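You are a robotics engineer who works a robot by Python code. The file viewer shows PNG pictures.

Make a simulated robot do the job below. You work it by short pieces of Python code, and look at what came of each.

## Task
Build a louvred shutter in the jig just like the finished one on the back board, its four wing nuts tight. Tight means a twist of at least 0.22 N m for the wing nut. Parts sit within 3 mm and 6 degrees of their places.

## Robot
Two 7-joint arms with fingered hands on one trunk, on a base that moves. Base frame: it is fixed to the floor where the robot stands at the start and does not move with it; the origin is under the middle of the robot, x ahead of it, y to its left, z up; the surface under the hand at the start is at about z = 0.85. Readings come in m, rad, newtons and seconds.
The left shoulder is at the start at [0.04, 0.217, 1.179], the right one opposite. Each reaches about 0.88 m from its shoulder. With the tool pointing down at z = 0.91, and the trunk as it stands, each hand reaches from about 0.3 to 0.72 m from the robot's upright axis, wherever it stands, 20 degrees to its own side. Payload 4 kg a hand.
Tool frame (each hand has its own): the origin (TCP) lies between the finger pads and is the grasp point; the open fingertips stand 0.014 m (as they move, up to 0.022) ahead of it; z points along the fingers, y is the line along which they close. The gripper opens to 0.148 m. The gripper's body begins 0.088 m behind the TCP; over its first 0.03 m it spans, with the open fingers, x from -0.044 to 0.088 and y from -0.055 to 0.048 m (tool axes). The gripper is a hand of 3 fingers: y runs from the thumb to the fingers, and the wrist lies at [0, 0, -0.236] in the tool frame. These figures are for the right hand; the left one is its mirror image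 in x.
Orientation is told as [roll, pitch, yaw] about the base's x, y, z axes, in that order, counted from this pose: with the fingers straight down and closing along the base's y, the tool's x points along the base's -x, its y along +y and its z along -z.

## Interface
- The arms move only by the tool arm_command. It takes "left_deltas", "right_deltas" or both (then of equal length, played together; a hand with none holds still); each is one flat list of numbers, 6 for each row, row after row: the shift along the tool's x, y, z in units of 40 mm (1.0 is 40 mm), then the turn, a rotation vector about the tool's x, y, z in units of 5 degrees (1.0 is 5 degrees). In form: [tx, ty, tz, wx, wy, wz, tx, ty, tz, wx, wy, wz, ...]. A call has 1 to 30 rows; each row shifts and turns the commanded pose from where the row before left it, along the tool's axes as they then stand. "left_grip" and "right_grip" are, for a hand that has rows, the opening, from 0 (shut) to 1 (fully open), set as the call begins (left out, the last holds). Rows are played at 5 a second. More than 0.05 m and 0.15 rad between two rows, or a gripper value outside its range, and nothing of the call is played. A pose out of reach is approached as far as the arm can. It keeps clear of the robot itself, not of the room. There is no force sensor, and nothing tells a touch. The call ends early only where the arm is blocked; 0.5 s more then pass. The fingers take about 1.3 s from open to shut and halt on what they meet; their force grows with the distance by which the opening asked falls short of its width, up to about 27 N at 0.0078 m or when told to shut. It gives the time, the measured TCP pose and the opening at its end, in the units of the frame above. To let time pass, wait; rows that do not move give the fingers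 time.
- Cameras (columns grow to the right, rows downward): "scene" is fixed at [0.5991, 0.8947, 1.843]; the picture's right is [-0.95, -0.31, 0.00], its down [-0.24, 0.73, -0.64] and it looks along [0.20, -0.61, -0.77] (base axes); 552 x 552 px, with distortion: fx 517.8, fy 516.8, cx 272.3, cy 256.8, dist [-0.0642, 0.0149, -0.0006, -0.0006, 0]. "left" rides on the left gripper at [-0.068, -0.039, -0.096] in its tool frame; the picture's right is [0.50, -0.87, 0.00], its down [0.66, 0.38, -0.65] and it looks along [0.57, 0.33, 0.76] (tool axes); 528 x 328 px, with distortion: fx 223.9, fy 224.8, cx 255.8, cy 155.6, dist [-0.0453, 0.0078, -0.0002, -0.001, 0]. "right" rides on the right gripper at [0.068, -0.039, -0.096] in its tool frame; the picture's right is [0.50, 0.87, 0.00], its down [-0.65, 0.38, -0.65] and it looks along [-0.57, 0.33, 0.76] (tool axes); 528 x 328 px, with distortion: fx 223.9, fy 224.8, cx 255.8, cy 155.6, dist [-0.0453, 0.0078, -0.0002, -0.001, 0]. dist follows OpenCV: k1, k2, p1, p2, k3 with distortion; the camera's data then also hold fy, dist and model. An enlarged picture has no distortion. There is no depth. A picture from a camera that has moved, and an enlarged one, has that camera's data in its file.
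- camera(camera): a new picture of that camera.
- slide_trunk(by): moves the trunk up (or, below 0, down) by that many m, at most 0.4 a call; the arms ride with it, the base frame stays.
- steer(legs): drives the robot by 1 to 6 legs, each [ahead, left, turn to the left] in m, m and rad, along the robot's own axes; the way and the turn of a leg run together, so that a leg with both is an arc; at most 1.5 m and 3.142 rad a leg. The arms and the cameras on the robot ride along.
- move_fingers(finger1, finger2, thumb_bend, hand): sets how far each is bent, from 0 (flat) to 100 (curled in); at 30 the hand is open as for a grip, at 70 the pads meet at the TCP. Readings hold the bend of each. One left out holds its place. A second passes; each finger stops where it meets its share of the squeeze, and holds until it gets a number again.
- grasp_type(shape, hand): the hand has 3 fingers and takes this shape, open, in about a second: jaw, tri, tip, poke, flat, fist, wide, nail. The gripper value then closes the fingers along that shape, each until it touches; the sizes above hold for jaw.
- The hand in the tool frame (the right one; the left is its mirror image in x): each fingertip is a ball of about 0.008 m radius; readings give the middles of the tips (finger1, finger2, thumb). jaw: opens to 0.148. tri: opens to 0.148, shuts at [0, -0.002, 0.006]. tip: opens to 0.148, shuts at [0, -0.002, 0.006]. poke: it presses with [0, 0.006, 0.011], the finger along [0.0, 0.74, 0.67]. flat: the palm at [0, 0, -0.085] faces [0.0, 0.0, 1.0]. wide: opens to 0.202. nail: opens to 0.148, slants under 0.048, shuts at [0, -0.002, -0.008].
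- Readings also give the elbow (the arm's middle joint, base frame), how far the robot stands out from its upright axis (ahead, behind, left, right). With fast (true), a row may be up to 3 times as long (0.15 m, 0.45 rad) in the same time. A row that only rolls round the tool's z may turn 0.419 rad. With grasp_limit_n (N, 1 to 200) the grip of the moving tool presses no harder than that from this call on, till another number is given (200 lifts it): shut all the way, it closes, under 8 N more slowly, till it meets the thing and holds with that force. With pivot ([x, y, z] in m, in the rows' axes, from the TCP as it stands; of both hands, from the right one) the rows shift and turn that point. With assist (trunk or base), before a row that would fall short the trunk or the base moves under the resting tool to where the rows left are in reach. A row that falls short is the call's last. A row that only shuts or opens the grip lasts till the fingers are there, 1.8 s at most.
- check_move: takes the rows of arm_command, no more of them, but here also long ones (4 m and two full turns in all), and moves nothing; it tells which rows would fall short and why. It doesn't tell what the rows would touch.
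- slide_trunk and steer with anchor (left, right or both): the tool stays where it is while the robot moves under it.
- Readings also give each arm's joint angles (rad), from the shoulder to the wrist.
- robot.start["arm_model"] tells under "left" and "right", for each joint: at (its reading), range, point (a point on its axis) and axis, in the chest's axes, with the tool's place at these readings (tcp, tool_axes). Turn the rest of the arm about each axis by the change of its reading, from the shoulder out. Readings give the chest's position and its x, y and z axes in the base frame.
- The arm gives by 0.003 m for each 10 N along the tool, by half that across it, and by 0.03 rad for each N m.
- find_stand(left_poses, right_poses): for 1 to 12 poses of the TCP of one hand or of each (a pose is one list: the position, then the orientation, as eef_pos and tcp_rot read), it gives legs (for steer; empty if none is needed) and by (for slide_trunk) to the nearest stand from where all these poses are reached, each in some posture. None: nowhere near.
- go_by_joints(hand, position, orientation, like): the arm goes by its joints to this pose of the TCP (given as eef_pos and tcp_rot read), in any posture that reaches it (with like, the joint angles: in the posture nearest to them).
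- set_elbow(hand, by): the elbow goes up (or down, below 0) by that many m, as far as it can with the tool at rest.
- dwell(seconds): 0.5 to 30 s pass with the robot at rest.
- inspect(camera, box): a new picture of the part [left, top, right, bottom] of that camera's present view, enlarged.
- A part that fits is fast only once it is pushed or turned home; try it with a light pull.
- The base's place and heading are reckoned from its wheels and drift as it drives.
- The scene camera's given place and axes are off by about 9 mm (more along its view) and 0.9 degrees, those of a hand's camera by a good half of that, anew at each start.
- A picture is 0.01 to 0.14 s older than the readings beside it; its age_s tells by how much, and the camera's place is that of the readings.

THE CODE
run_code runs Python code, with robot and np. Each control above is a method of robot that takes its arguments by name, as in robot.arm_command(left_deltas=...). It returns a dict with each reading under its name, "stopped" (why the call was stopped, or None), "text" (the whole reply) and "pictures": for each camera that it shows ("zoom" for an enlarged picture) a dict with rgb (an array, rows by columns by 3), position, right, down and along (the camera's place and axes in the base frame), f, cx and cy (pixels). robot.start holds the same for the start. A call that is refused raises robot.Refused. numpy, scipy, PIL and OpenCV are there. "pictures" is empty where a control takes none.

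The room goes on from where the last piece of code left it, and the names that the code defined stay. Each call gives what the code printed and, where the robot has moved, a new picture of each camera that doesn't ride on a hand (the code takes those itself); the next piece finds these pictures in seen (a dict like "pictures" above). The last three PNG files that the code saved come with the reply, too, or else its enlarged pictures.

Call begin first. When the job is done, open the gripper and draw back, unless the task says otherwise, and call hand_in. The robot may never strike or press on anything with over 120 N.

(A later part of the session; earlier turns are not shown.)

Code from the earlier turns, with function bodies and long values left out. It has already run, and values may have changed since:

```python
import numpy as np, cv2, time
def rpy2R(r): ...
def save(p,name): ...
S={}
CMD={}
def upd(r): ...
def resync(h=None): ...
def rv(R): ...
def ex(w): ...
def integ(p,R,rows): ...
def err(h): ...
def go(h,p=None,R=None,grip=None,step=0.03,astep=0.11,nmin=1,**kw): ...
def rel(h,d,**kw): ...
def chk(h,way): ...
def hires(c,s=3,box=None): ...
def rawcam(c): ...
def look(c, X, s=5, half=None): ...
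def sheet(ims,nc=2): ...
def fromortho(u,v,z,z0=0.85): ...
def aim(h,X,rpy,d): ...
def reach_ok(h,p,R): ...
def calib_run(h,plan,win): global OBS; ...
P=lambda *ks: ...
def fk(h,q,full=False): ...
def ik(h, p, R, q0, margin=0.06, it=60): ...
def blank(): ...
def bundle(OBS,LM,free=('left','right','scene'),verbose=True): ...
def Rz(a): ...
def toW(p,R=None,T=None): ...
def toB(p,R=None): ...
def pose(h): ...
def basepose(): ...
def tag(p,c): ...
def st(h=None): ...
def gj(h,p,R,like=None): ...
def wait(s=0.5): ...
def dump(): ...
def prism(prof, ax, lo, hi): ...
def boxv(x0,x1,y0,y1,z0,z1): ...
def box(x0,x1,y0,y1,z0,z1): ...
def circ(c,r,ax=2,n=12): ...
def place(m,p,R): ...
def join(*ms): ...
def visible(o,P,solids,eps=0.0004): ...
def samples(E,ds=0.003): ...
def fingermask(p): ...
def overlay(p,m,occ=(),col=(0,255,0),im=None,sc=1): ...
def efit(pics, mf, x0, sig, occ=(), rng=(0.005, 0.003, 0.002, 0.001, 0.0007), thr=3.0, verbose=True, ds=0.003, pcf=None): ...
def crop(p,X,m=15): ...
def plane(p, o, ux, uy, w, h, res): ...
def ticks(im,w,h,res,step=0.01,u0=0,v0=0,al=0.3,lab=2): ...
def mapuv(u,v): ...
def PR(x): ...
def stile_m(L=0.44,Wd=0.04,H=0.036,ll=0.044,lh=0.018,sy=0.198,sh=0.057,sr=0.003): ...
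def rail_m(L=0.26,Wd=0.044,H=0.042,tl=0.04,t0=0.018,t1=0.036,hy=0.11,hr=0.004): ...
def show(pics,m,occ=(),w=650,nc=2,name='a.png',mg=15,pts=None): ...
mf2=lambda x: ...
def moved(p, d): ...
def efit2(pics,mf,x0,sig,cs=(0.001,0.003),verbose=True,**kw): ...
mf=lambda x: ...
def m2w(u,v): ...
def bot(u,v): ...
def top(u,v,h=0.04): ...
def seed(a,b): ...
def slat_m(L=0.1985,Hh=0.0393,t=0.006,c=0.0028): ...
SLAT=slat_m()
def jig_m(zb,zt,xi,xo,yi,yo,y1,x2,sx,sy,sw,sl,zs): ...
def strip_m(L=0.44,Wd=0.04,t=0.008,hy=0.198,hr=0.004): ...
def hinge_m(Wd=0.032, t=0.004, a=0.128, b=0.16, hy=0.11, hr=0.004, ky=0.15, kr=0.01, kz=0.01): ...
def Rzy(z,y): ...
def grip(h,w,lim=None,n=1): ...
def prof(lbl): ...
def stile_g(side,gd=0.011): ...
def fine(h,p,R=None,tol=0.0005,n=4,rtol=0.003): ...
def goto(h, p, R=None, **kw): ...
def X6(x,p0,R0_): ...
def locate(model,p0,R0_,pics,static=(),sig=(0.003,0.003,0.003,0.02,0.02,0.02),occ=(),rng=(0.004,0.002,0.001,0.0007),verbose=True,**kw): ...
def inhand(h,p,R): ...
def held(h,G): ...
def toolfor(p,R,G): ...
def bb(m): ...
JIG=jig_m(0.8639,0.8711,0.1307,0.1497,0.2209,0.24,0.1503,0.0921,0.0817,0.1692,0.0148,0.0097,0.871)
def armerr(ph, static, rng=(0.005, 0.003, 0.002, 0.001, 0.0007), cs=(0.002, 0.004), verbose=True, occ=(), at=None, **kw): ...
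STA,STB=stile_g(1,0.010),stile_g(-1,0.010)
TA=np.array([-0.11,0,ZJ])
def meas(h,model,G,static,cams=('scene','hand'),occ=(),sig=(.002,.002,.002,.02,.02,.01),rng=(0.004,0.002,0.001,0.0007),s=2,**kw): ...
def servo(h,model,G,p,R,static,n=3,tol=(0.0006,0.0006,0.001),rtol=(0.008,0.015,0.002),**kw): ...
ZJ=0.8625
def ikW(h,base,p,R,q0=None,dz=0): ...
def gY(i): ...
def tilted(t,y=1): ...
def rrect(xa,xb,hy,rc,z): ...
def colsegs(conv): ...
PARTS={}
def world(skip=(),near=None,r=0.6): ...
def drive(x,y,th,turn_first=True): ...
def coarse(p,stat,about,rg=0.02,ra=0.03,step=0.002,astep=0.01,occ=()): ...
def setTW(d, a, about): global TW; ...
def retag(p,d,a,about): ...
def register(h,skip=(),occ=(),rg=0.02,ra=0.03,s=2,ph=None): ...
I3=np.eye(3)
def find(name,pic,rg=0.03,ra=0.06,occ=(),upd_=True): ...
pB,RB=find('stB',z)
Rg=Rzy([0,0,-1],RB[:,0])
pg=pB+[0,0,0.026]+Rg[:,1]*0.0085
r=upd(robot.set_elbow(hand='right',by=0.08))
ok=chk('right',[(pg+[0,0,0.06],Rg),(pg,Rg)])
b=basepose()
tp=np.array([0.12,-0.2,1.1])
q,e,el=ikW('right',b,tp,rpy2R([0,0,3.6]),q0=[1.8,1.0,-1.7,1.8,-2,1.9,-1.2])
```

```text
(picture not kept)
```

```python
drive(-0.435,-0.40,0.87)
go('right',[0.25,-0.38,1.03],[0,0,4.2],grip=0.074/0.148); wait(); st('right')
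ph=register('right')
ok=chk('right',[(pg+[0,0,0.06],Rg),(pg,Rg)]); print(ok)
if ok.startswith('every') and register.ok:
    goto('right',pg+[0,0,0.06],Rg); wait(); st('right')
    ph=hires('right',2); d,w=armerr(ph,world(near=pg,r=0.35))
    goto('right',pg-d*[1,1,0],Rg,step=0.015); st('right')
    grip('right',0.056); grip('right',0.047); wait(); print(S['right_fingertips'])
    G=inhand('right',pB,RB)
    rel('right',[0,0,0.015],step=0.005); wait(); st('right')
    p1,R1=meas('right',STB,G,world(('stB',),pB,0.3),rng=(0.008,0.005,0.003,0.002,0.001,0.0007)); G=inhand('right',p1,R1); print(G[0])
    show(locate.pc,locate.m,w=700,pts=bb(place(STB,p1,R1)),mg=40)
else: save(overlay(ph,register.m),'a.png')
```

```text
drive None [-0.4312 -0.3983  0.8774]
right [ 0.2507 -0.3816  1.0283] [-0.004 -0.003 -2.085] open 0.0737 err [ 0.7 -1.6 -1.7] [-1.  5. -1.] q [ 1.98  1.25 -1.84  1.52 -2.16  2.1  -2.2 ] elb [ 0.1  -0.62  1.23]
register: shift mm [-0.1  0.3] turn mrad -0.1 dz -0.0 tilt [-1.9 -1.1] score 9.89/6.51 [(1283, 886)] base [-0.4313 -0.398   0.8773]
every row is in reach
right fingertips at the last pose, as now bent (base frame): [[0.893, -0.284, 0.87], [0.883, -0.36, 0.869], [0.821, -0.315, 0.869]]
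right [ 0.3376 -0.4308  0.9359] [ 0.     0.001 -1.575] open 0.0737 err [ 0.6 -0.4 -1.1] [ 1. -0.  2.] q [ 1.76  1.22 -1.88  1.12 -2.    1.78 -2.92] elb [ 0.12 -0.61  1.2 ]
armerr mm [ 1.1 -1.8  0.5] mrad [-1.  -2.6  0.8] sd [0.2 0.2 0.1 0.8 1.  0.5] [(873, 558)]
right [ 0.3362 -0.429   0.876 ] [ 0.    -0.001 -1.575] open 0.0737 err [-1.3  0.4 -1.4] [-1.  0.  2.] q [ 1.59  1.2  -1.84  1.1  -1.92  1.6  -2.85] elb [ 0.12 -0.6   1.17]
[[0.0207, 0.017, 0.0039], [-0.021, 0.0172, 0.0038], [-0.0007, -0.0346, 0.0058]]
right [ 0.3394 -0.4286  0.8934] [ 0.001  0.001 -1.575] open 0.0483 err [1.9 0.9 1. ] [ 1. -1.  2.] q [ 1.63  1.2  -1.85  1.1  -1.94  1.65 -2.87] elb [ 0.12 -0.6   1.18]
loc [ 0.3291 -0.433   0.8692] rot [-0.0188 -0.0734 -0.0218] d [ -2.8  -2.6   2.1 -19.  -72.3 -16.2] sd [0.2 0.7 0.5 1.7 3.6 0.9] [(1207, 658), (699, 449)] [[0.1, -1.3, -0.8]]
[-0.0045 -0.0102  0.0242]
at 342 s; pictures: scene, a.png
```

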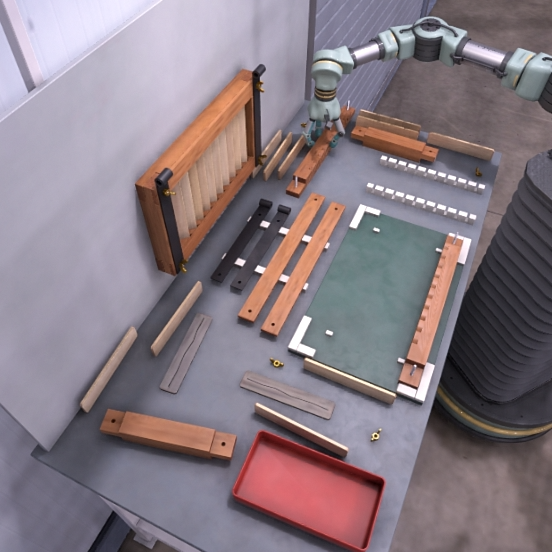

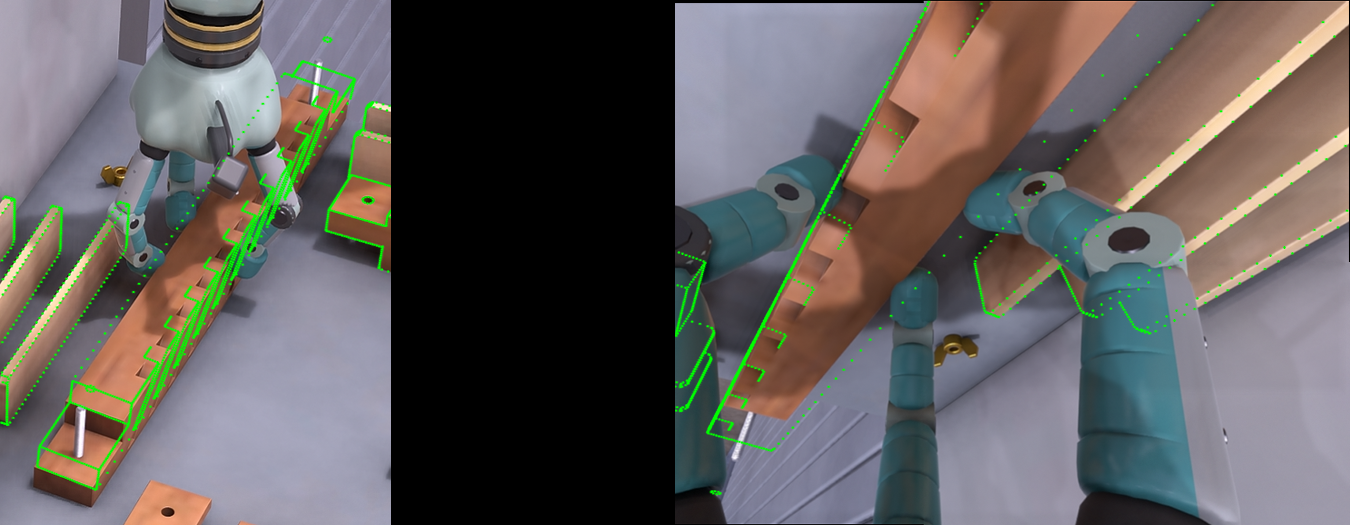

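```python
wait(); print(S['right_opening'],S['right_fingertips'],S['right_bend'])
z=look('scene',[0.33,-0.43,0.88],6); ph=hires('right',2)
save(sheet([overlay(z,place(STB,pB,RB)),overlay(ph,place(STB,pB,RB),sc=0.8)],2),'a.png')
```

```text
0.046 [[0.0223, 0.0154, 0.0048], [-0.0217, 0.0154, 0.0039], [-0.0001, -0.0276, 0.0047]] [60.0, 61.0, 58.0]
at 342 s; pictures: scene, a.png
```

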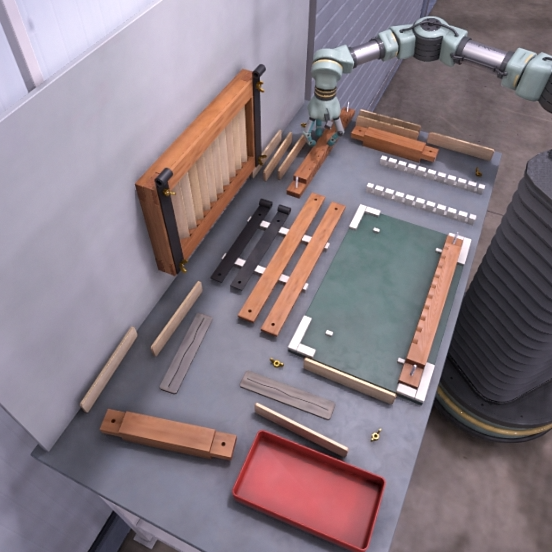

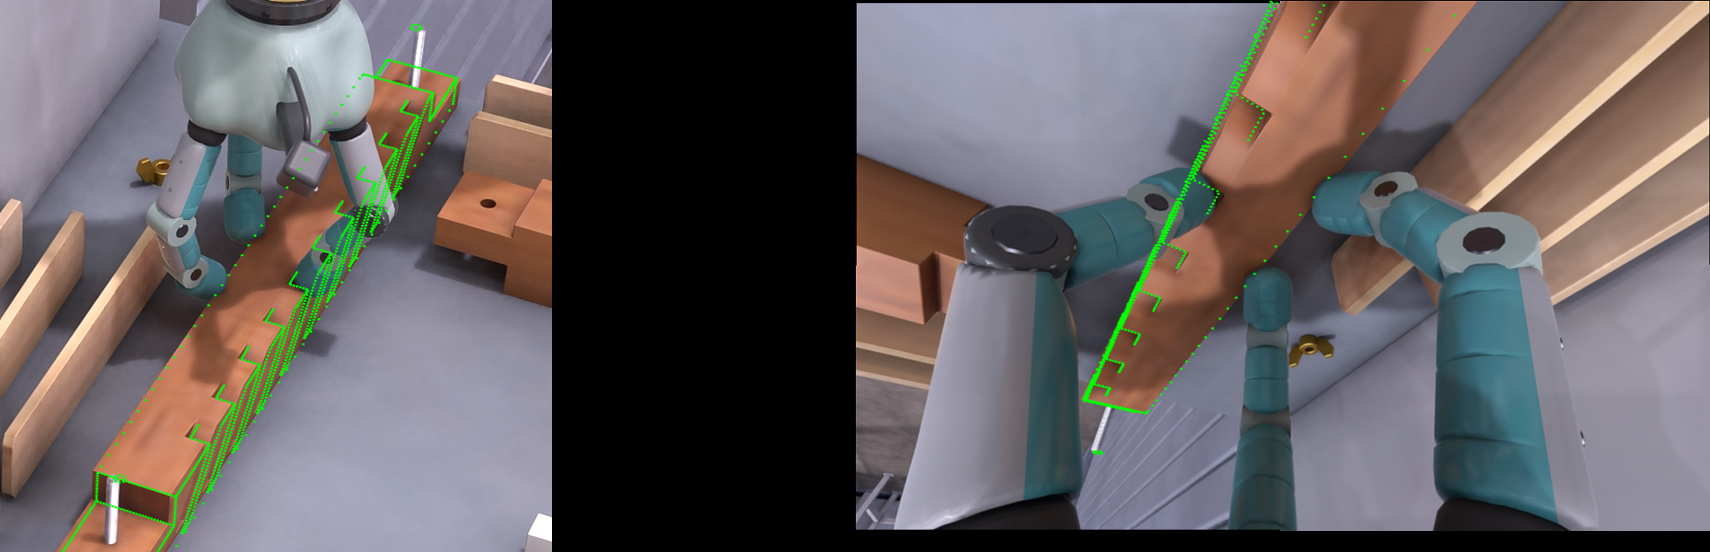

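```python
rel('right',[0,0,0.012]); grip('right',0.074); wait()
z=look('scene',bb(place(STB,pB,RB)),5,20); pB,RB=find('stB',z,rg=0.012,ra=0.03)
Rg=Rzy([0,0,-1],RB[:,0]); pg=pB+[0,0,0.023]+Rg[:,1]*0.0085
goto('right',pg+[0,0,0.03]-d*[1,1,0],Rg); goto('right',pg-d*[1,1,0],Rg,step=0.015); st('right')
grip('right',0,lim=12); 
for i in range(4): wait(); print(S['right_opening'],S['right_fingertips'])
G=inhand('right',pB,RB)
rel('right',[0,0,0.012],step=0.004); wait(); st('right'); print(S['right_opening'],S['right_fingertips'])
p1,R1=meas('right',STB,G,world(('stB',),pB,0.3),rng=(0.008,0.005,0.003,0.002,0.001,0.0007)); G=inhand('right',p1,R1); print(G[0])
show(locate.pc,locate.m,w=700,pts=bb(place(STB,p1,R1)),mg=40)
```

```text
loc [ 0.3284 -0.4303  0.85  ] rot [ 0.      0.     -0.0182] d [-0.4  0.4  0.   0.   0.  -2.6] sd [0.  0.1 0.  0.  0.  0.3] [(640, 460)] []
stB score 8.57 6.76
right [ 0.3355 -0.4274  0.8734] [ 0.005  0.004 -1.594] open 0.0743 err [-0.3  1.1 -0.3] [ 3.  1. -1.] q [ 1.58  1.2  -1.83  1.1  -1.92  1.59 -2.83] elb [ 0.12 -0.6   1.17]
0.051 [[0.0312, 0.0172, 0.0058], [-0.022, 0.0145, 0.0075], [0.0005, -0.0378, 0.0057]]
0.0467 [[0.0192, 0.0134, 0.0028], [-0.014, 0.014, 0.0043], [0.0001, -0.0366, 0.0061]]
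0.0469 [[0.0206, 0.0142, 0.0029], [-0.014, 0.0128, 0.0042], [0.0001, -0.0371, 0.0062]]
0.0476 [[0.02, 0.0127, 0.0032], [-0.0141, 0.0116, 0.0039], [-0.0004, -0.0379, 0.0057]]
right [ 0.3381 -0.4286  0.8854] [ 0.005  0.004 -1.594] open 0.0453 err [ 2.2 -0.1 -0.3] [ 3.  1. -1.] q [ 1.61  1.21 -1.84  1.11 -1.94  1.63 -2.84] elb [ 0.11 -0.6   1.18]
0.0453 [[0.0169, 0.0125, 0.0027], [-0.0113, 0.0129, 0.0033], [-0.0006, -0.0372, 0.0069]]
loc [ 0.3259 -0.4301  0.8616] rot [-0.017  -0.0298  0.0114] d [ -4.7   1.2  -0.8 -17.2 -27.6  30.5] sd [0.1 0.3 0.2 0.6 2.8 0.5] [(1237, 841), (739, 521)] [[0.5, -1.1, -0.0]]
[-0.0018 -0.0122  0.0238]
at 356 s; pictures: scene, a.png
```

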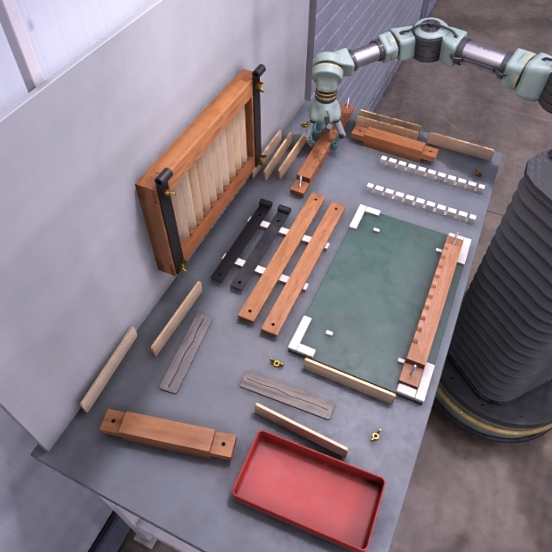

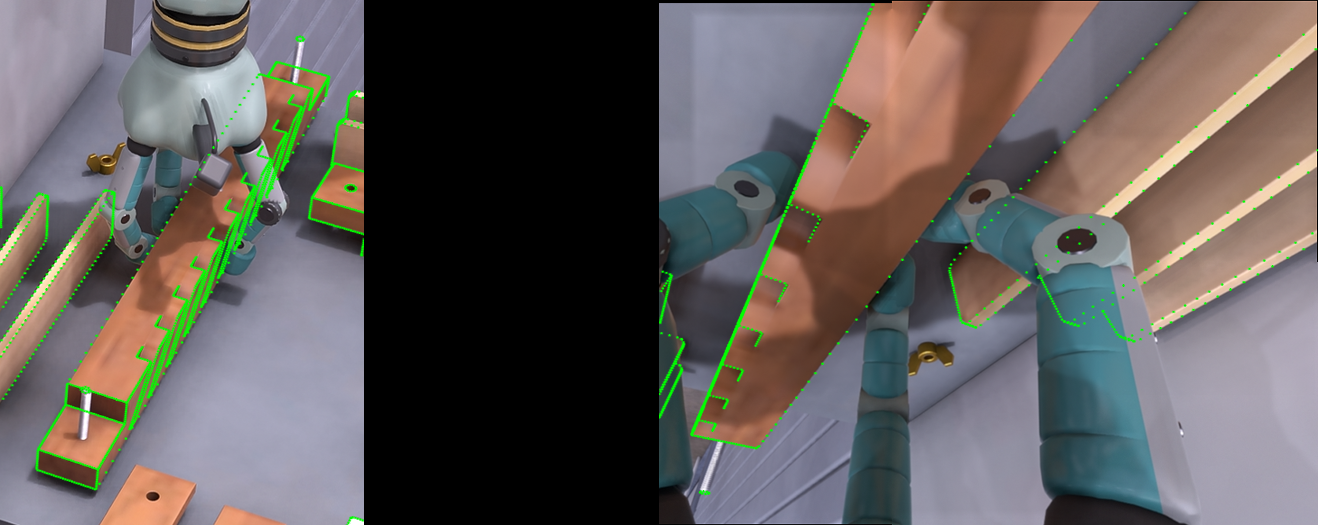

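```python
del PARTS['stB']
rel('right',[0,0,0.085],step=0.015); print(S['right_fingertips'])
TB=np.array([0.11,0,ZJ])
pt,Rt=toolfor(TB+[0,0,0.085],I3,G); print(chk('right',[(pt,Rt),(pt-[0,0,0.085],Rt)]))
go('right',pt,Rt,step=0.02); print(S['right_fingertips'])
pt,Rt=toolfor(TB+[0,0,0.024],I3,G); goto('right',pt,Rt,step=0.015); wait(); st('right'); print(S['right_fingertips'])
p1,R1=meas('right',STB,G,world(near=TB,r=0.3),rng=(0.008,0.005,0.003,0.002,0.001,0.0007)); G=inhand('right',p1,R1); print(G[0])
show(locate.pc,locate.m,w=700,pts=bb(place(STB,p1,R1)),mg=60)
```

```text
[[0.018, 0.0122, 0.0031], [-0.0119, 0.012, 0.0045], [0.0003, -0.0381, 0.006]]
every row is in reach
right fingertips at the last pose, as now bent (base frame): [[0.714, 0.148, 0.882], [0.71, 0.12, 0.881], [0.662, 0.139, 0.88]]
[[0.0191, 0.0117, 0.0027], [-0.0119, 0.012, 0.0045], [0.0003, -0.0381, 0.006]]
right [0.1216 0.0009 0.9109] [-0.028  0.018 -1.606] open 0.0456 err [-0.7 -0.2  0.4] [-1.  1.  1.] q [ 1.57  0.26 -1.72  0.77 -1.97  1.74 -2.27] elb [ 0.04 -0.27  1.17]
[[0.0191, 0.0117, 0.0027], [-0.0119, 0.012, 0.0045], [0.0003, -0.0381, 0.006]]
loc [0.1087 0.0021 0.8865] rot [-0.011   0.0085 -0.002 ] d [ 0.   2.2 -1.  -9.   5.7 -1.8] sd [0.1 0.3 0.4 0.9 2.3 0.3] [(1114, 854), (578, 527)] [[0.6, -0.1, -0.1]]
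[ 0.0003 -0.0123  0.0248]
at 370 s; pictures: scene, a.png
```

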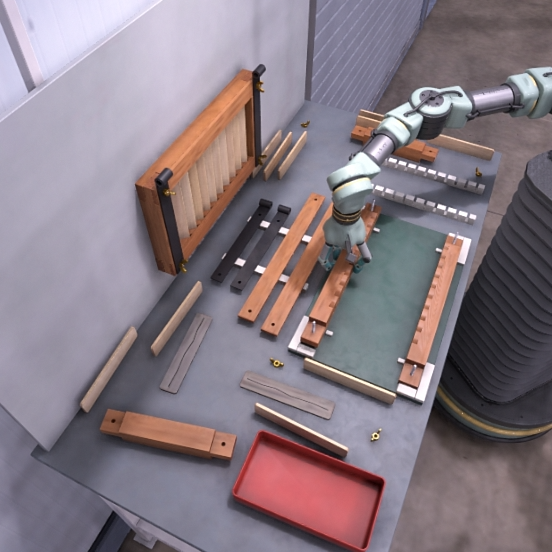

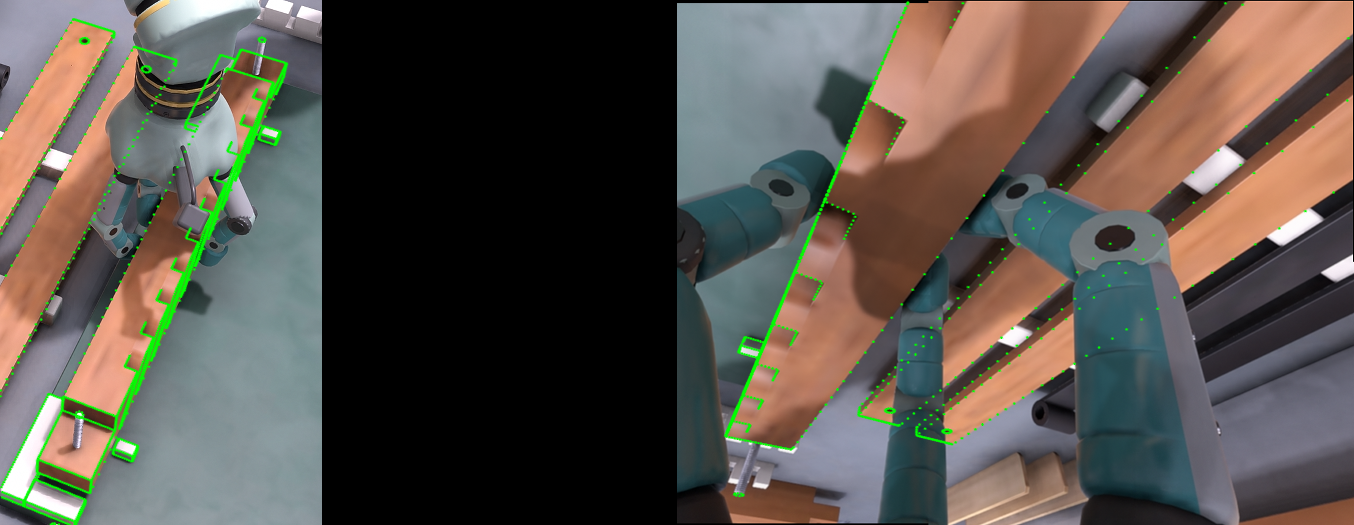

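```python
W_=world(near=TB,r=0.3)
G,ok=servo('right',STB,G,TB+[0,0,0.012],I3,W_,tol=(0.0005,0.0007,0.001),rtol=(0.006,0.02,0.002)); print(ok); st('right')
if ok:
    for i in range(4): rel('right',[0,0,-0.003],step=0.002); st('right')
    wait(); p1,R1=meas('right',STB,G,W_)
show(locate.pc,locate.m,w=700,pts=bb(place(STB,TB,I3)),mg=60)
```

```text
loc [0.1099 0.0003 0.8751] rot [-0.0011  0.0029 -0.0021] d [-0.3 -0.6  0.7 -1.9  0.8 -1. ] sd [0.1 0.3 0.4 1.  2.3 0.3] [(1132, 848), (597, 525)] [[1.1, 0.3, -0.2]]
loc [0.1095 0.0018 0.8761] rot [ 0.0017 -0.006   0.0067] d [ 0.7  0.  -0.4  2.   0.2 -0.9] sd [0.1 0.3 0.4 1.  2.4 0.3] [(1152, 816), (594, 542)] [[0.7, -0.2, -0.4]]
loc [0.111  0.0008 0.8738] rot [ 0.0017 -0.0055 -0.0022] d [-0.1  0.6  0.9 -2.   0.6  1.1] sd [0.1 0.4 0.4 1.1 2.4 0.3] [(1151, 827), (592, 529)] [[0.4, 0.7, -0.3]]
False
right [ 0.1232 -0.0008  0.8972] [-0.013  0.033 -1.605] open 0.0456 err [ 0.1  0.5 -1.9] [ 3. -5. -0.] q [ 1.55  0.28 -1.72  0.81 -1.98  1.7  -2.23] elb [ 0.05 -0.28  1.17]
at 378 s; pictures: scene, a.png
```

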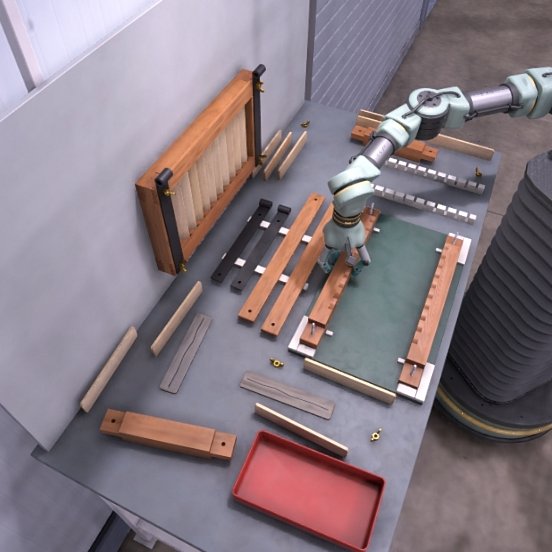

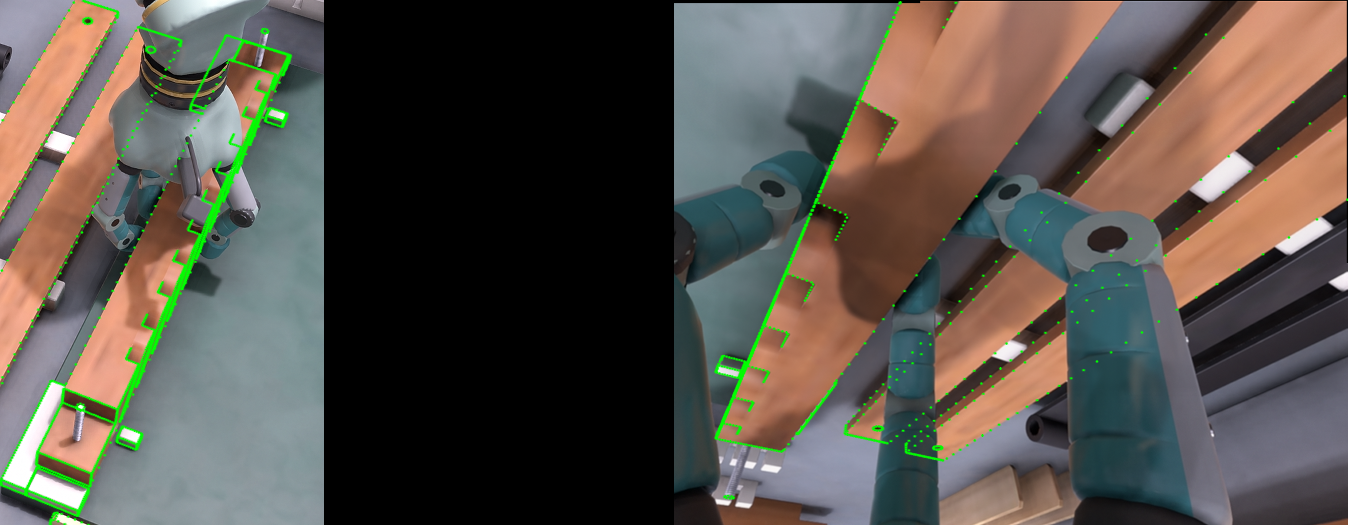

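```python
rel('right',[-0.0007,-0.0005,-0.001]); print(*held('right',G)[:1],rv(held('right',G)[1]))
for i in range(4): rel('right',[0,0,-0.003],step=0.002); print(held('right',G)[0],rv(held('right',G)[1]),err('right')[0].round(1))
wait(); p1,R1=meas('right',STB,G,W_)
show(locate.pc,locate.m,w=700,pts=bb(place(STB,TB,I3)),mg=60)
```

```text
[0.1107 0.0016 0.8748] [ 0.0017 -0.0055 -0.0022]
[ 0.1099 -0.0004  0.872 ] [ 0.0017 -0.0055 -0.0022] [-0.2 -0.2  0.3]
[ 0.1098 -0.0005  0.8716] [ 0.0027 -0.0035 -0.0032] [-0.3 -0.3  2.9]
[0.1082 0.     0.8688] [ 0.0018 -0.0005 -0.0021] [-1.8  0.2  3. ]
[0.108  0.     0.8685] [ 0.0038 -0.0015 -0.0021] [-2.   0.2  5.7]
loc [ 0.1085 -0.0008  0.8678] rot [-0.0256  0.0046 -0.0068] d [  0.5  -0.9  -0.6 -29.4   4.2  -4.7] sd [0.1 0.4 0.4 1.  2.5 0.3] [(1142, 835), (583, 474)] [[0.8, 1.1, -0.1]]
at 382 s; pictures: scene, a.png
```

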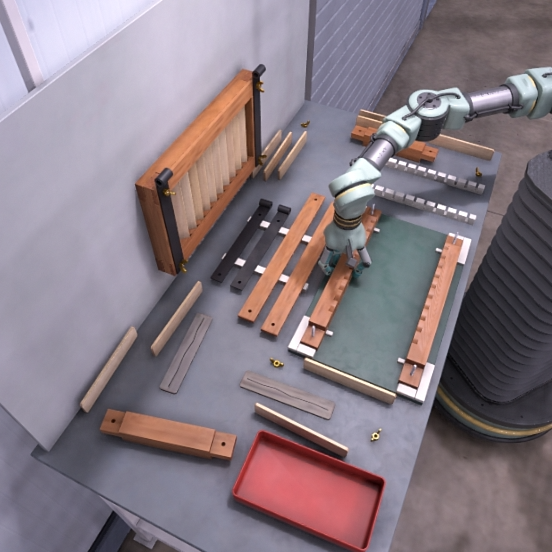

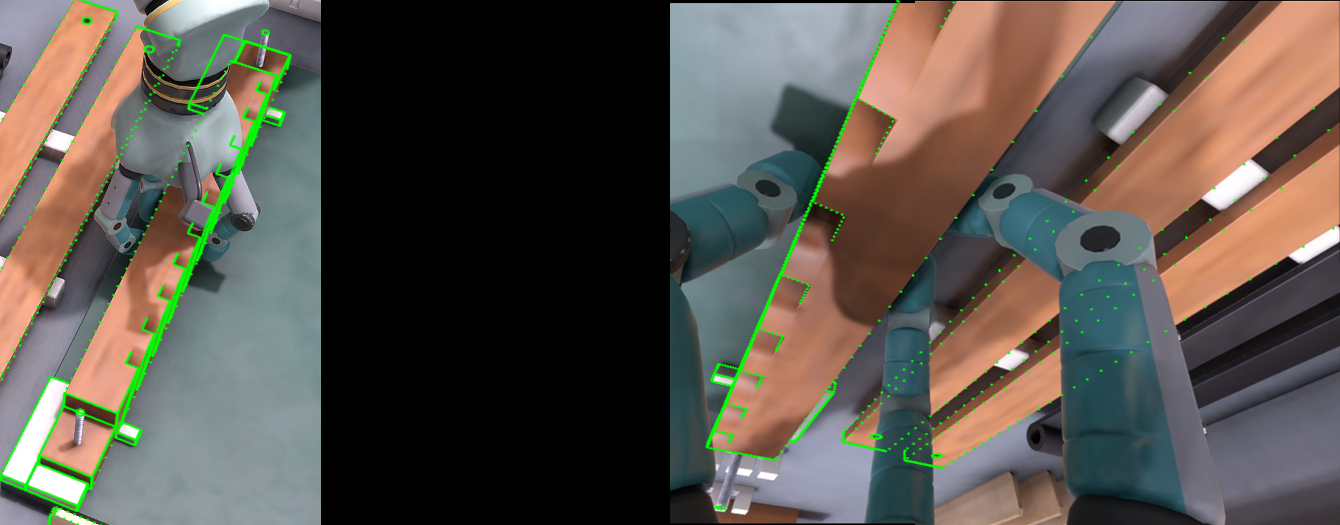

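```python
G=inhand('right',p1,R1)
rel('right',[0,0,0.003]); 
go('right',CMD['right'][0]+[0.002,0.0005,0],Rz(0.008)@CMD['right'][1],nmin=2); wait(); print(held('right',G)[0],err('right')[0].round(1))
p1,R1=meas('right',STB,G,W_,rng=(0.006,0.004,0.002,0.001,0.0007)); G=inhand('right',p1,R1)
rel('right',[0,0,-0.004],step=0.002); wait(); print(held('right',G)[0],err('right')[0].round(1))
p1,R1=meas('right',STB,G,W_,rng=(0.006,0.004,0.002,0.001,0.0007)); G=inhand('right',p1,R1)
blank()
```

```text
[ 0.1122 -0.0001  0.8645] [-0.3  0.8 -0.7]
loc [ 0.1106 -0.0003  0.8651] rot [-0.0144  0.008   0.0002] d [-1.5 -0.2  0.6 19.2  3.3 -4. ] sd [0.1 0.4 0.4 1.  2.5 0.3] [(1155, 844), (586, 500)] [[1.4, 1.0, 0.4]]
[ 0.1107 -0.0017  0.8639] [-0.3 -0.7  2.1]
loc [ 0.1106 -0.      0.8627] rot [-0.0019  0.0021  0.0002] d [-0.1  1.7 -1.2  8.5 -3.9 -1. ] sd [0.1 0.4 0.4 1.  2.5 0.3] [(1147, 826), (591, 525)] [[0.4, 0.5, 0.7]]
at 385 s; pictures: scene, z.png
```

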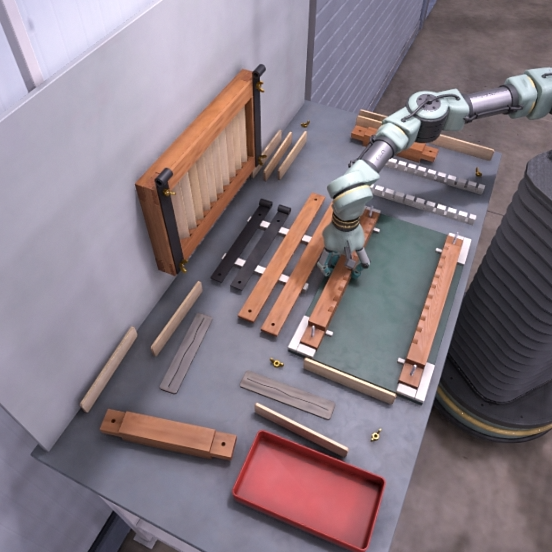

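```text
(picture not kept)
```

```python
rel('right',[0,0,0.002]); grip('right',0.074); rel('right',[0,0,0.09],step=0.025)
go('right',[0.3,-0.35,1.0],[0,0,4.6],grip=0.026/0.148); wait()
z=look('scene',bb(JIG),5)
PARTS['stB']=(STB,TB.copy()-[0,0,0.0003],I3)
for k in('stA','stB'):
    m,p,R=PARTS[k]; p,R=locate(m,p,R,[z],sig=(.002,.002,0,0,0,.005),rng=(0.002,0.001,0.0007),occ=JIG[1]); PARTS[k]=(m,p,R)
zb=look('scene',[[0.39,-0.22,0.85],[0.47,-0.46,0.89]],6)
def slat_grasp(name,ydir,depth=0.004,off=0.0,yoff=0.0052,tilt=0):
    m,p,R=PARTS[name]; n=R[:,0]*np.sign(R[:,0]@np.array(ydir,float)); a=R[:,1]
    Rg=Rzy([0,0,-1],n)
    return p+[0,0,0.0393-depth]+n*yoff+Rg[:,0]*off,Rg
pg,Rg=slat_grasp('B1',[1,0,0],yoff=0.0045); print(pg,chk('right',[(pg+[0,0,0.04],Rg),(pg,Rg)]))
goto('right',pg+[0,0,0.04],Rg); wait(); st('right')
ph=hires('right',2); d,w=armerr(ph,world(near=pg,r=0.35))
save(sheet([overlay(crop(z,bb(JIG)),join(*world(near=[0,0,0.85],r=0.15)),sc=0.6),overlay(armerr.p,join(*world(near=pg,r=0.35)),sc=0.8)],2),'a.png')
```

```text
loc [-0.1099 -0.0005  0.8622] rot [ 0.      0.     -0.0017] d [-0.   0.1  0.   0.   0.  -0.7] sd [0.  0.1 0.  0.  0.  0.4] [(689, 420)] []
loc [0.1106 0.0004 0.8622] rot [0.     0.     0.0002] d [0.6 0.4 0.  0.  0.  0.2] sd [0.  0.1 0.  0.  0.  0.3] [(686, 533)] []
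[ 0.4009 -0.3539  0.8853] right hand would fall short: row 1, 2 (row 1: joint 7 at its end (1 is at the shoulder); short by 0.043 m and 0.035 rad; no clear posture reaches the last pose from here; it does with the base 0.1 m ahead and 0.0 to the left; it does with the tool turned by [0.332, -0.401, 0.0] rad about the base axes; with assist the robot looks for a place from which the rows are in reach)
right fingertips at the last pose, as now bent (base frame): [[0.949, -0.233, 0.879], [0.945, -0.268, 0.879], [0.916, -0.247, 0.879]]
right [ 0.3756 -0.3531  0.9421] [ 0.011  0.005 -1.605] open 0.0256 err [-114.1    2.3   75.2] [  13.  -39. -150.] q [ 1.81  0.88 -2.29  0.69 -1.54  1.62 -3.01] elb [ 0.13 -0.49  1.22]
armerr mm [ 0.  -0.8  1.3] mrad [ 2.  -0.   0.9] sd [0.3 0.3 0.3 1.3 1.1 0.8] [(555, 423)]
at 399 s; pictures: scene, a.png
```

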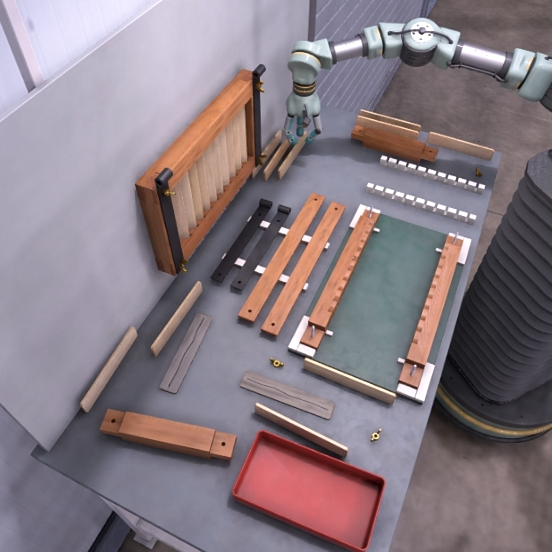

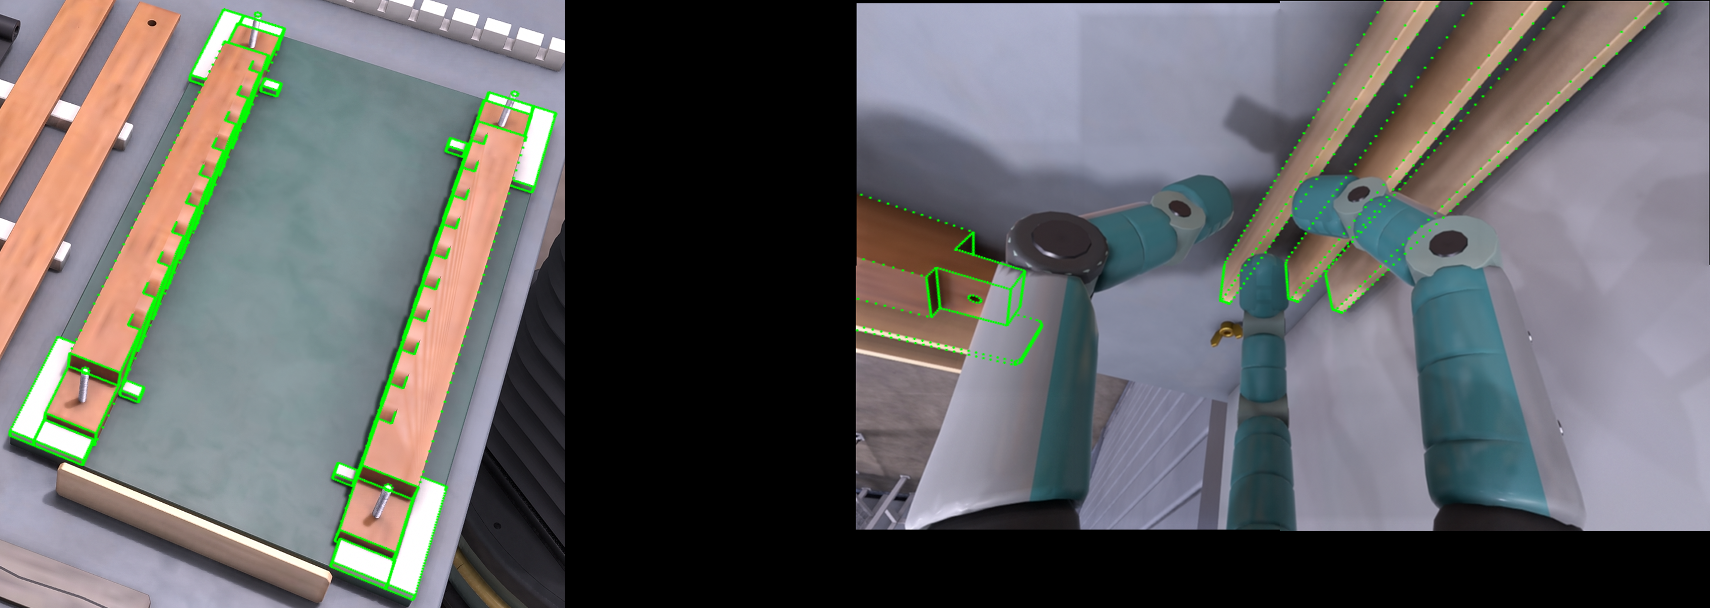

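```python
r=robot.check_move(right_deltas=[0.]*6); print(r.keys()); print(r['text']); print(S['right_eef_pos'])
print([k for k in S.keys()])
blank()
```

```text
dict_keys(['stopped', 'text', 'every row is in reach', 'right fingertips at the last pose, as now bent (base frame)', 'pictures'])
every row is in reach
right fingertips at the last pose, as now bent (base frame): [[0.922, -0.232, 0.936], [0.917, -0.267, 0.936], [0.889, -0.245, 0.935]]
[0.9113, -0.247, 0.9421]
['stopped', 'clock', 'left_eef_pos', 'left_tcp_rot', 'left_opening', 'left_shape', 'left_bend', 'left_fingertips', 'left_joint angles', 'left_elbow', 'right_eef_pos', 'right_tcp_rot', 'right_opening', 'right_shape', 'right_bend', 'right_fingertips', 'right_joint angles', 'right_elbow', 'trunk travel left (down, up)', 'robot x, y, heading', 'stands out', 'chest position', 'chest axes', 'arm_model', "left joints allow a turn about the tool's z of", "right joints allow a turn about the tool's z of", 'right hand out of reach, approached as far as the arm can']
at 399 s; pictures: scene, z.png
```

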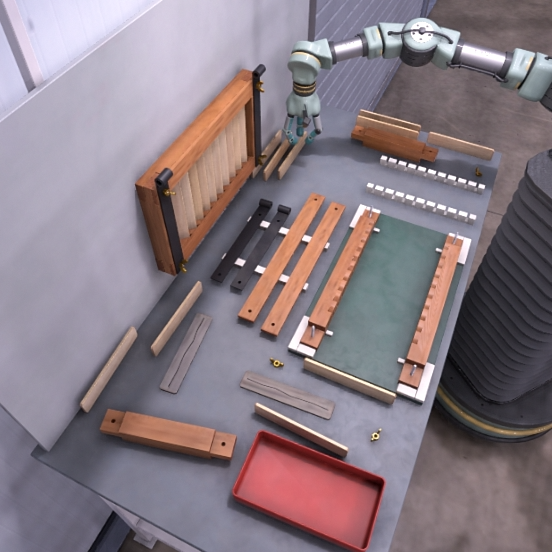

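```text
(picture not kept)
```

```python
lib13=r'''
class Short(Exception): pass
def play(h,rows,grip=None,check=None,**kw):
    r=None
    if check is None: check=len(rows)>0 and (np.abs(np.array(rows)[:,:3]).sum()*0.04>0.015 or np.abs(np.array(rows)[:,3:]).sum()*0.087>0.08)
    for i in range(0,len(rows),30):
        ch=rows[i:i+30]
        a={h+'_deltas':[float(x) for q in ch for x in q]}
        if check:
            t=robot.check_move(**a)['text']
            if not t.startswith('every row'): blank(); raise Short('NOT MOVED: '+t[:400])
        if grip is not None and i==0: a[h+'_grip']=float(grip)
        r=upd(robot.arm_command(**a,**kw))
        CMD[h]=integ(*CMD[h],ch)
        odd=[k for k in r if 'out of reach' in k or 'short' in k or 'clear' in k]
        if r['stopped'] or odd:
            resync(h); blank(); raise Short('%s %s %s'%(h,r['stopped'],[(k,r[k]) for k in odd]))
    return r
def fine(h,p,R=None,tol=0.0006,n=3,rtol=0.005):
    p=np.asarray(p,float)
    if R is not None and np.shape(R)==(3,): R=rpy2R(R)
    for i in range(n):
        pm,Rm=pose(h);pc,Rc=CMD[h];d=p-pm;w=np.zeros(3) if R is None else rv(R@Rm.T)
        if np.linalg.norm(d)<tol and np.linalg.norm(w)<rtol: break
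        if np.linalg.norm(w)<rtol: w=w*0
        k=0.9 if i==0 else 0.6
        go(h,pc+d*k,ex(w*k)@Rc)
def mv(h,p,R=None,**kw):
    # one move that keeps the present offset between aim and measured pose
    pm,Rm=pose(h);pc,Rc=CMD[h]
    if R is not None and np.shape(R)==(3,): R=rpy2R(R)
    return go(h,pc+(np.asarray(p,float)-pm),None if R is None else R@Rm.T@Rc,**kw)
def slat_grasp(name,ydir,w,depth=0.011,tilt=0,off=0.0,bias=0.0):
    # tilt>0: tool z leans toward ydir (the two fingers' side)
    m,p,R=PARTS[name]; n=R[:,0]*np.sign(R[:,0]@np.array(ydir,float))
    Rg=Rzy(n*np.sin(tilt)+np.array([0,0,-1.])*np.cos(tilt),n);r=w/2+0.008
    M=p+[0,0,0.0393-depth]+n*bias+Rg[:,0]*off
    return M-Rg@np.array([0,-r/4,0.006]),Rg
'''
open('lib13.py','w').write(lib13); exec(lib13)
resync()
pg,Rg=slat_grasp('B1',[1,0,0],0.026,depth=0.012,tilt=0.25)
go('right',[0.36,-0.354,0.95],Rg); goto('right',pg+[0,0,0.035],Rg); wait(); st('right'); print(chk('right',[(pg,Rg)]))
ph=hires('right',2); d,w=armerr(ph,world(near=pg,r=0.35))
z=look('scene',pg,6)
save(sheet([z,overlay(armerr.p,join(*world(near=pg,r=0.35)),sc=0.8)],2),'a.png')
```

```text
right [ 0.4002 -0.3534  0.9206] [ 0.248 -0.005 -1.564] open 0.0256 err [-1.4  0.8 -0.4] [-6. -0.  4.] q [ 1.77  1.   -2.12  0.97 -1.84  1.36 -2.69] elb [ 0.13 -0.53  1.21]
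every row is in reach
right fingertips at the last pose, as now bent (base frame): [[0.947, -0.235, 0.881], [0.944, -0.271, 0.881], [0.916, -0.25, 0.873]]
armerr mm [ 0.7 -1.1  0.2] mrad [1.2 1.8 3.4] sd [0.2 0.3 0.3 1.4 1.7 0.8] [(369, 304)]
at 404 s; pictures: scene, a.png
```

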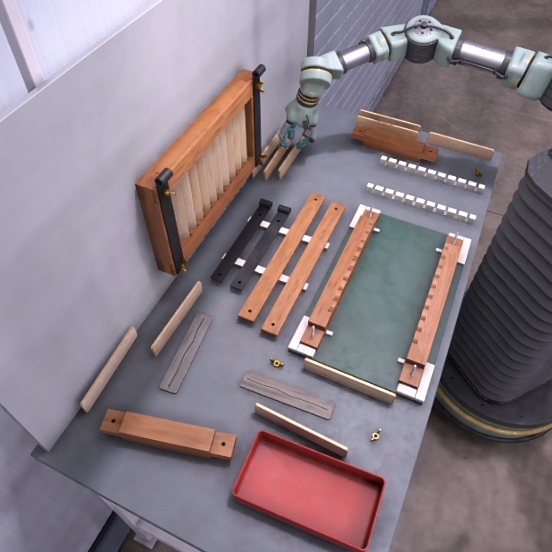

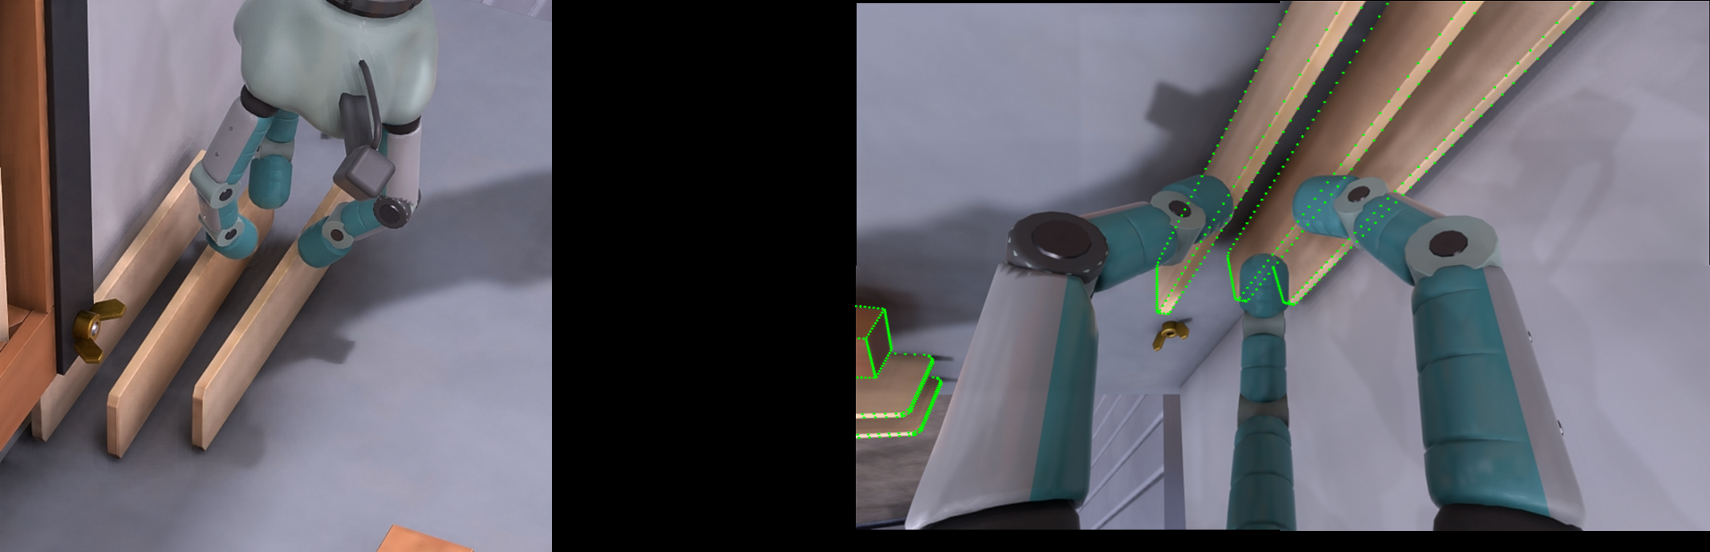

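```python
pq=pg-d*[1,1,0]
mv('right',pq+[0,0,0.018],step=0.01); fine('right',pq+[0,0,0.018]); mv('right',pq,step=0.006); st('right')
z1=look('scene',pg,6)
grip('right',0,lim=10); wait(1.0); print(S['right_opening'],S['right_fingertips']); st('right')
z2=look('scene',pg,6)
rel('right',[0,0,0.05],step=0.01); wait(); print(S['right_opening'],S['right_fingertips'])
def slat_G(h,depth=0.011):
    T=np.array(S[h+'_fingertips']);f=(T[0]+T[1])/2;m=(f+T[2])/2
    Rl=np.c_[[0,1,0],[1,0,0],[0,0,-1]].astype(float)   # slat x->tool y, y->tool x, z->-tool z
    return np.array([0,m[1],m[2]-depth+0.0393]),Rl
G=slat_G('right'); del PARTS['B1']
p1,R1=meas('right',SLAT,G,world(near=pg,r=0.3),sig=(.003,.004,.003,.03,.15,.05),rng=(0.008,0.005,0.003,0.002,0.001,0.0007)); G=inhand('right',p1,R1); print(G[0],rv(G[1]@slat_G('right')[1].T))
save(sheet([z1['rgb'],z2['rgb'],overlay(crop(locate.pc[0],bb(place(SLAT,p1,R1)),60),locate.m),overlay(locate.pc[1],locate.m,sc=0.52)],2),'a.png')
```

```text
right [ 0.3988 -0.3524  0.8833] [ 0.248 -0.005 -1.562] open 0.0256 err [-0.9  0.4 -1.7] [-6. -0.  6.] q [ 1.68  0.99 -2.09  0.95 -1.82  1.28 -2.65] elb [ 0.13 -0.52  1.19]
0.006 [[0.0062, 0.005, 0.0037], [-0.0061, 0.0044, 0.0056], [-0.0004, -0.0121, 0.0059]]
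right [ 0.3988 -0.3536  0.8835] [ 0.248 -0.005 -1.564] open 0.006 err [-1.  -0.8 -1.5] [-6. -0.  4.] q [ 1.68  0.98 -2.09  0.95 -1.82  1.28 -2.65] elb [ 0.13 -0.52  1.19]
0.0063 [[0.0062, 0.0042, 0.0034], [-0.0076, 0.0043, 0.0049], [-0.0004, -0.0121, 0.0059]]
loc [ 0.4049 -0.3554  0.9036] rot [-0.0134 -0.3232 -0.017 ] d [  0.2  -1.    2.5  -5.9 -75.3 -25.4] sd [0.5 1.5 1.1 4.4 3.5 2.3] [(432, 323), (231, 194)] [[-2.2, -0.2, -0.4]]
[-0.001  -0.0031  0.031 ] [-0.0751 -0.0125  0.0234]
at 412 s; pictures: scene, a.png
```

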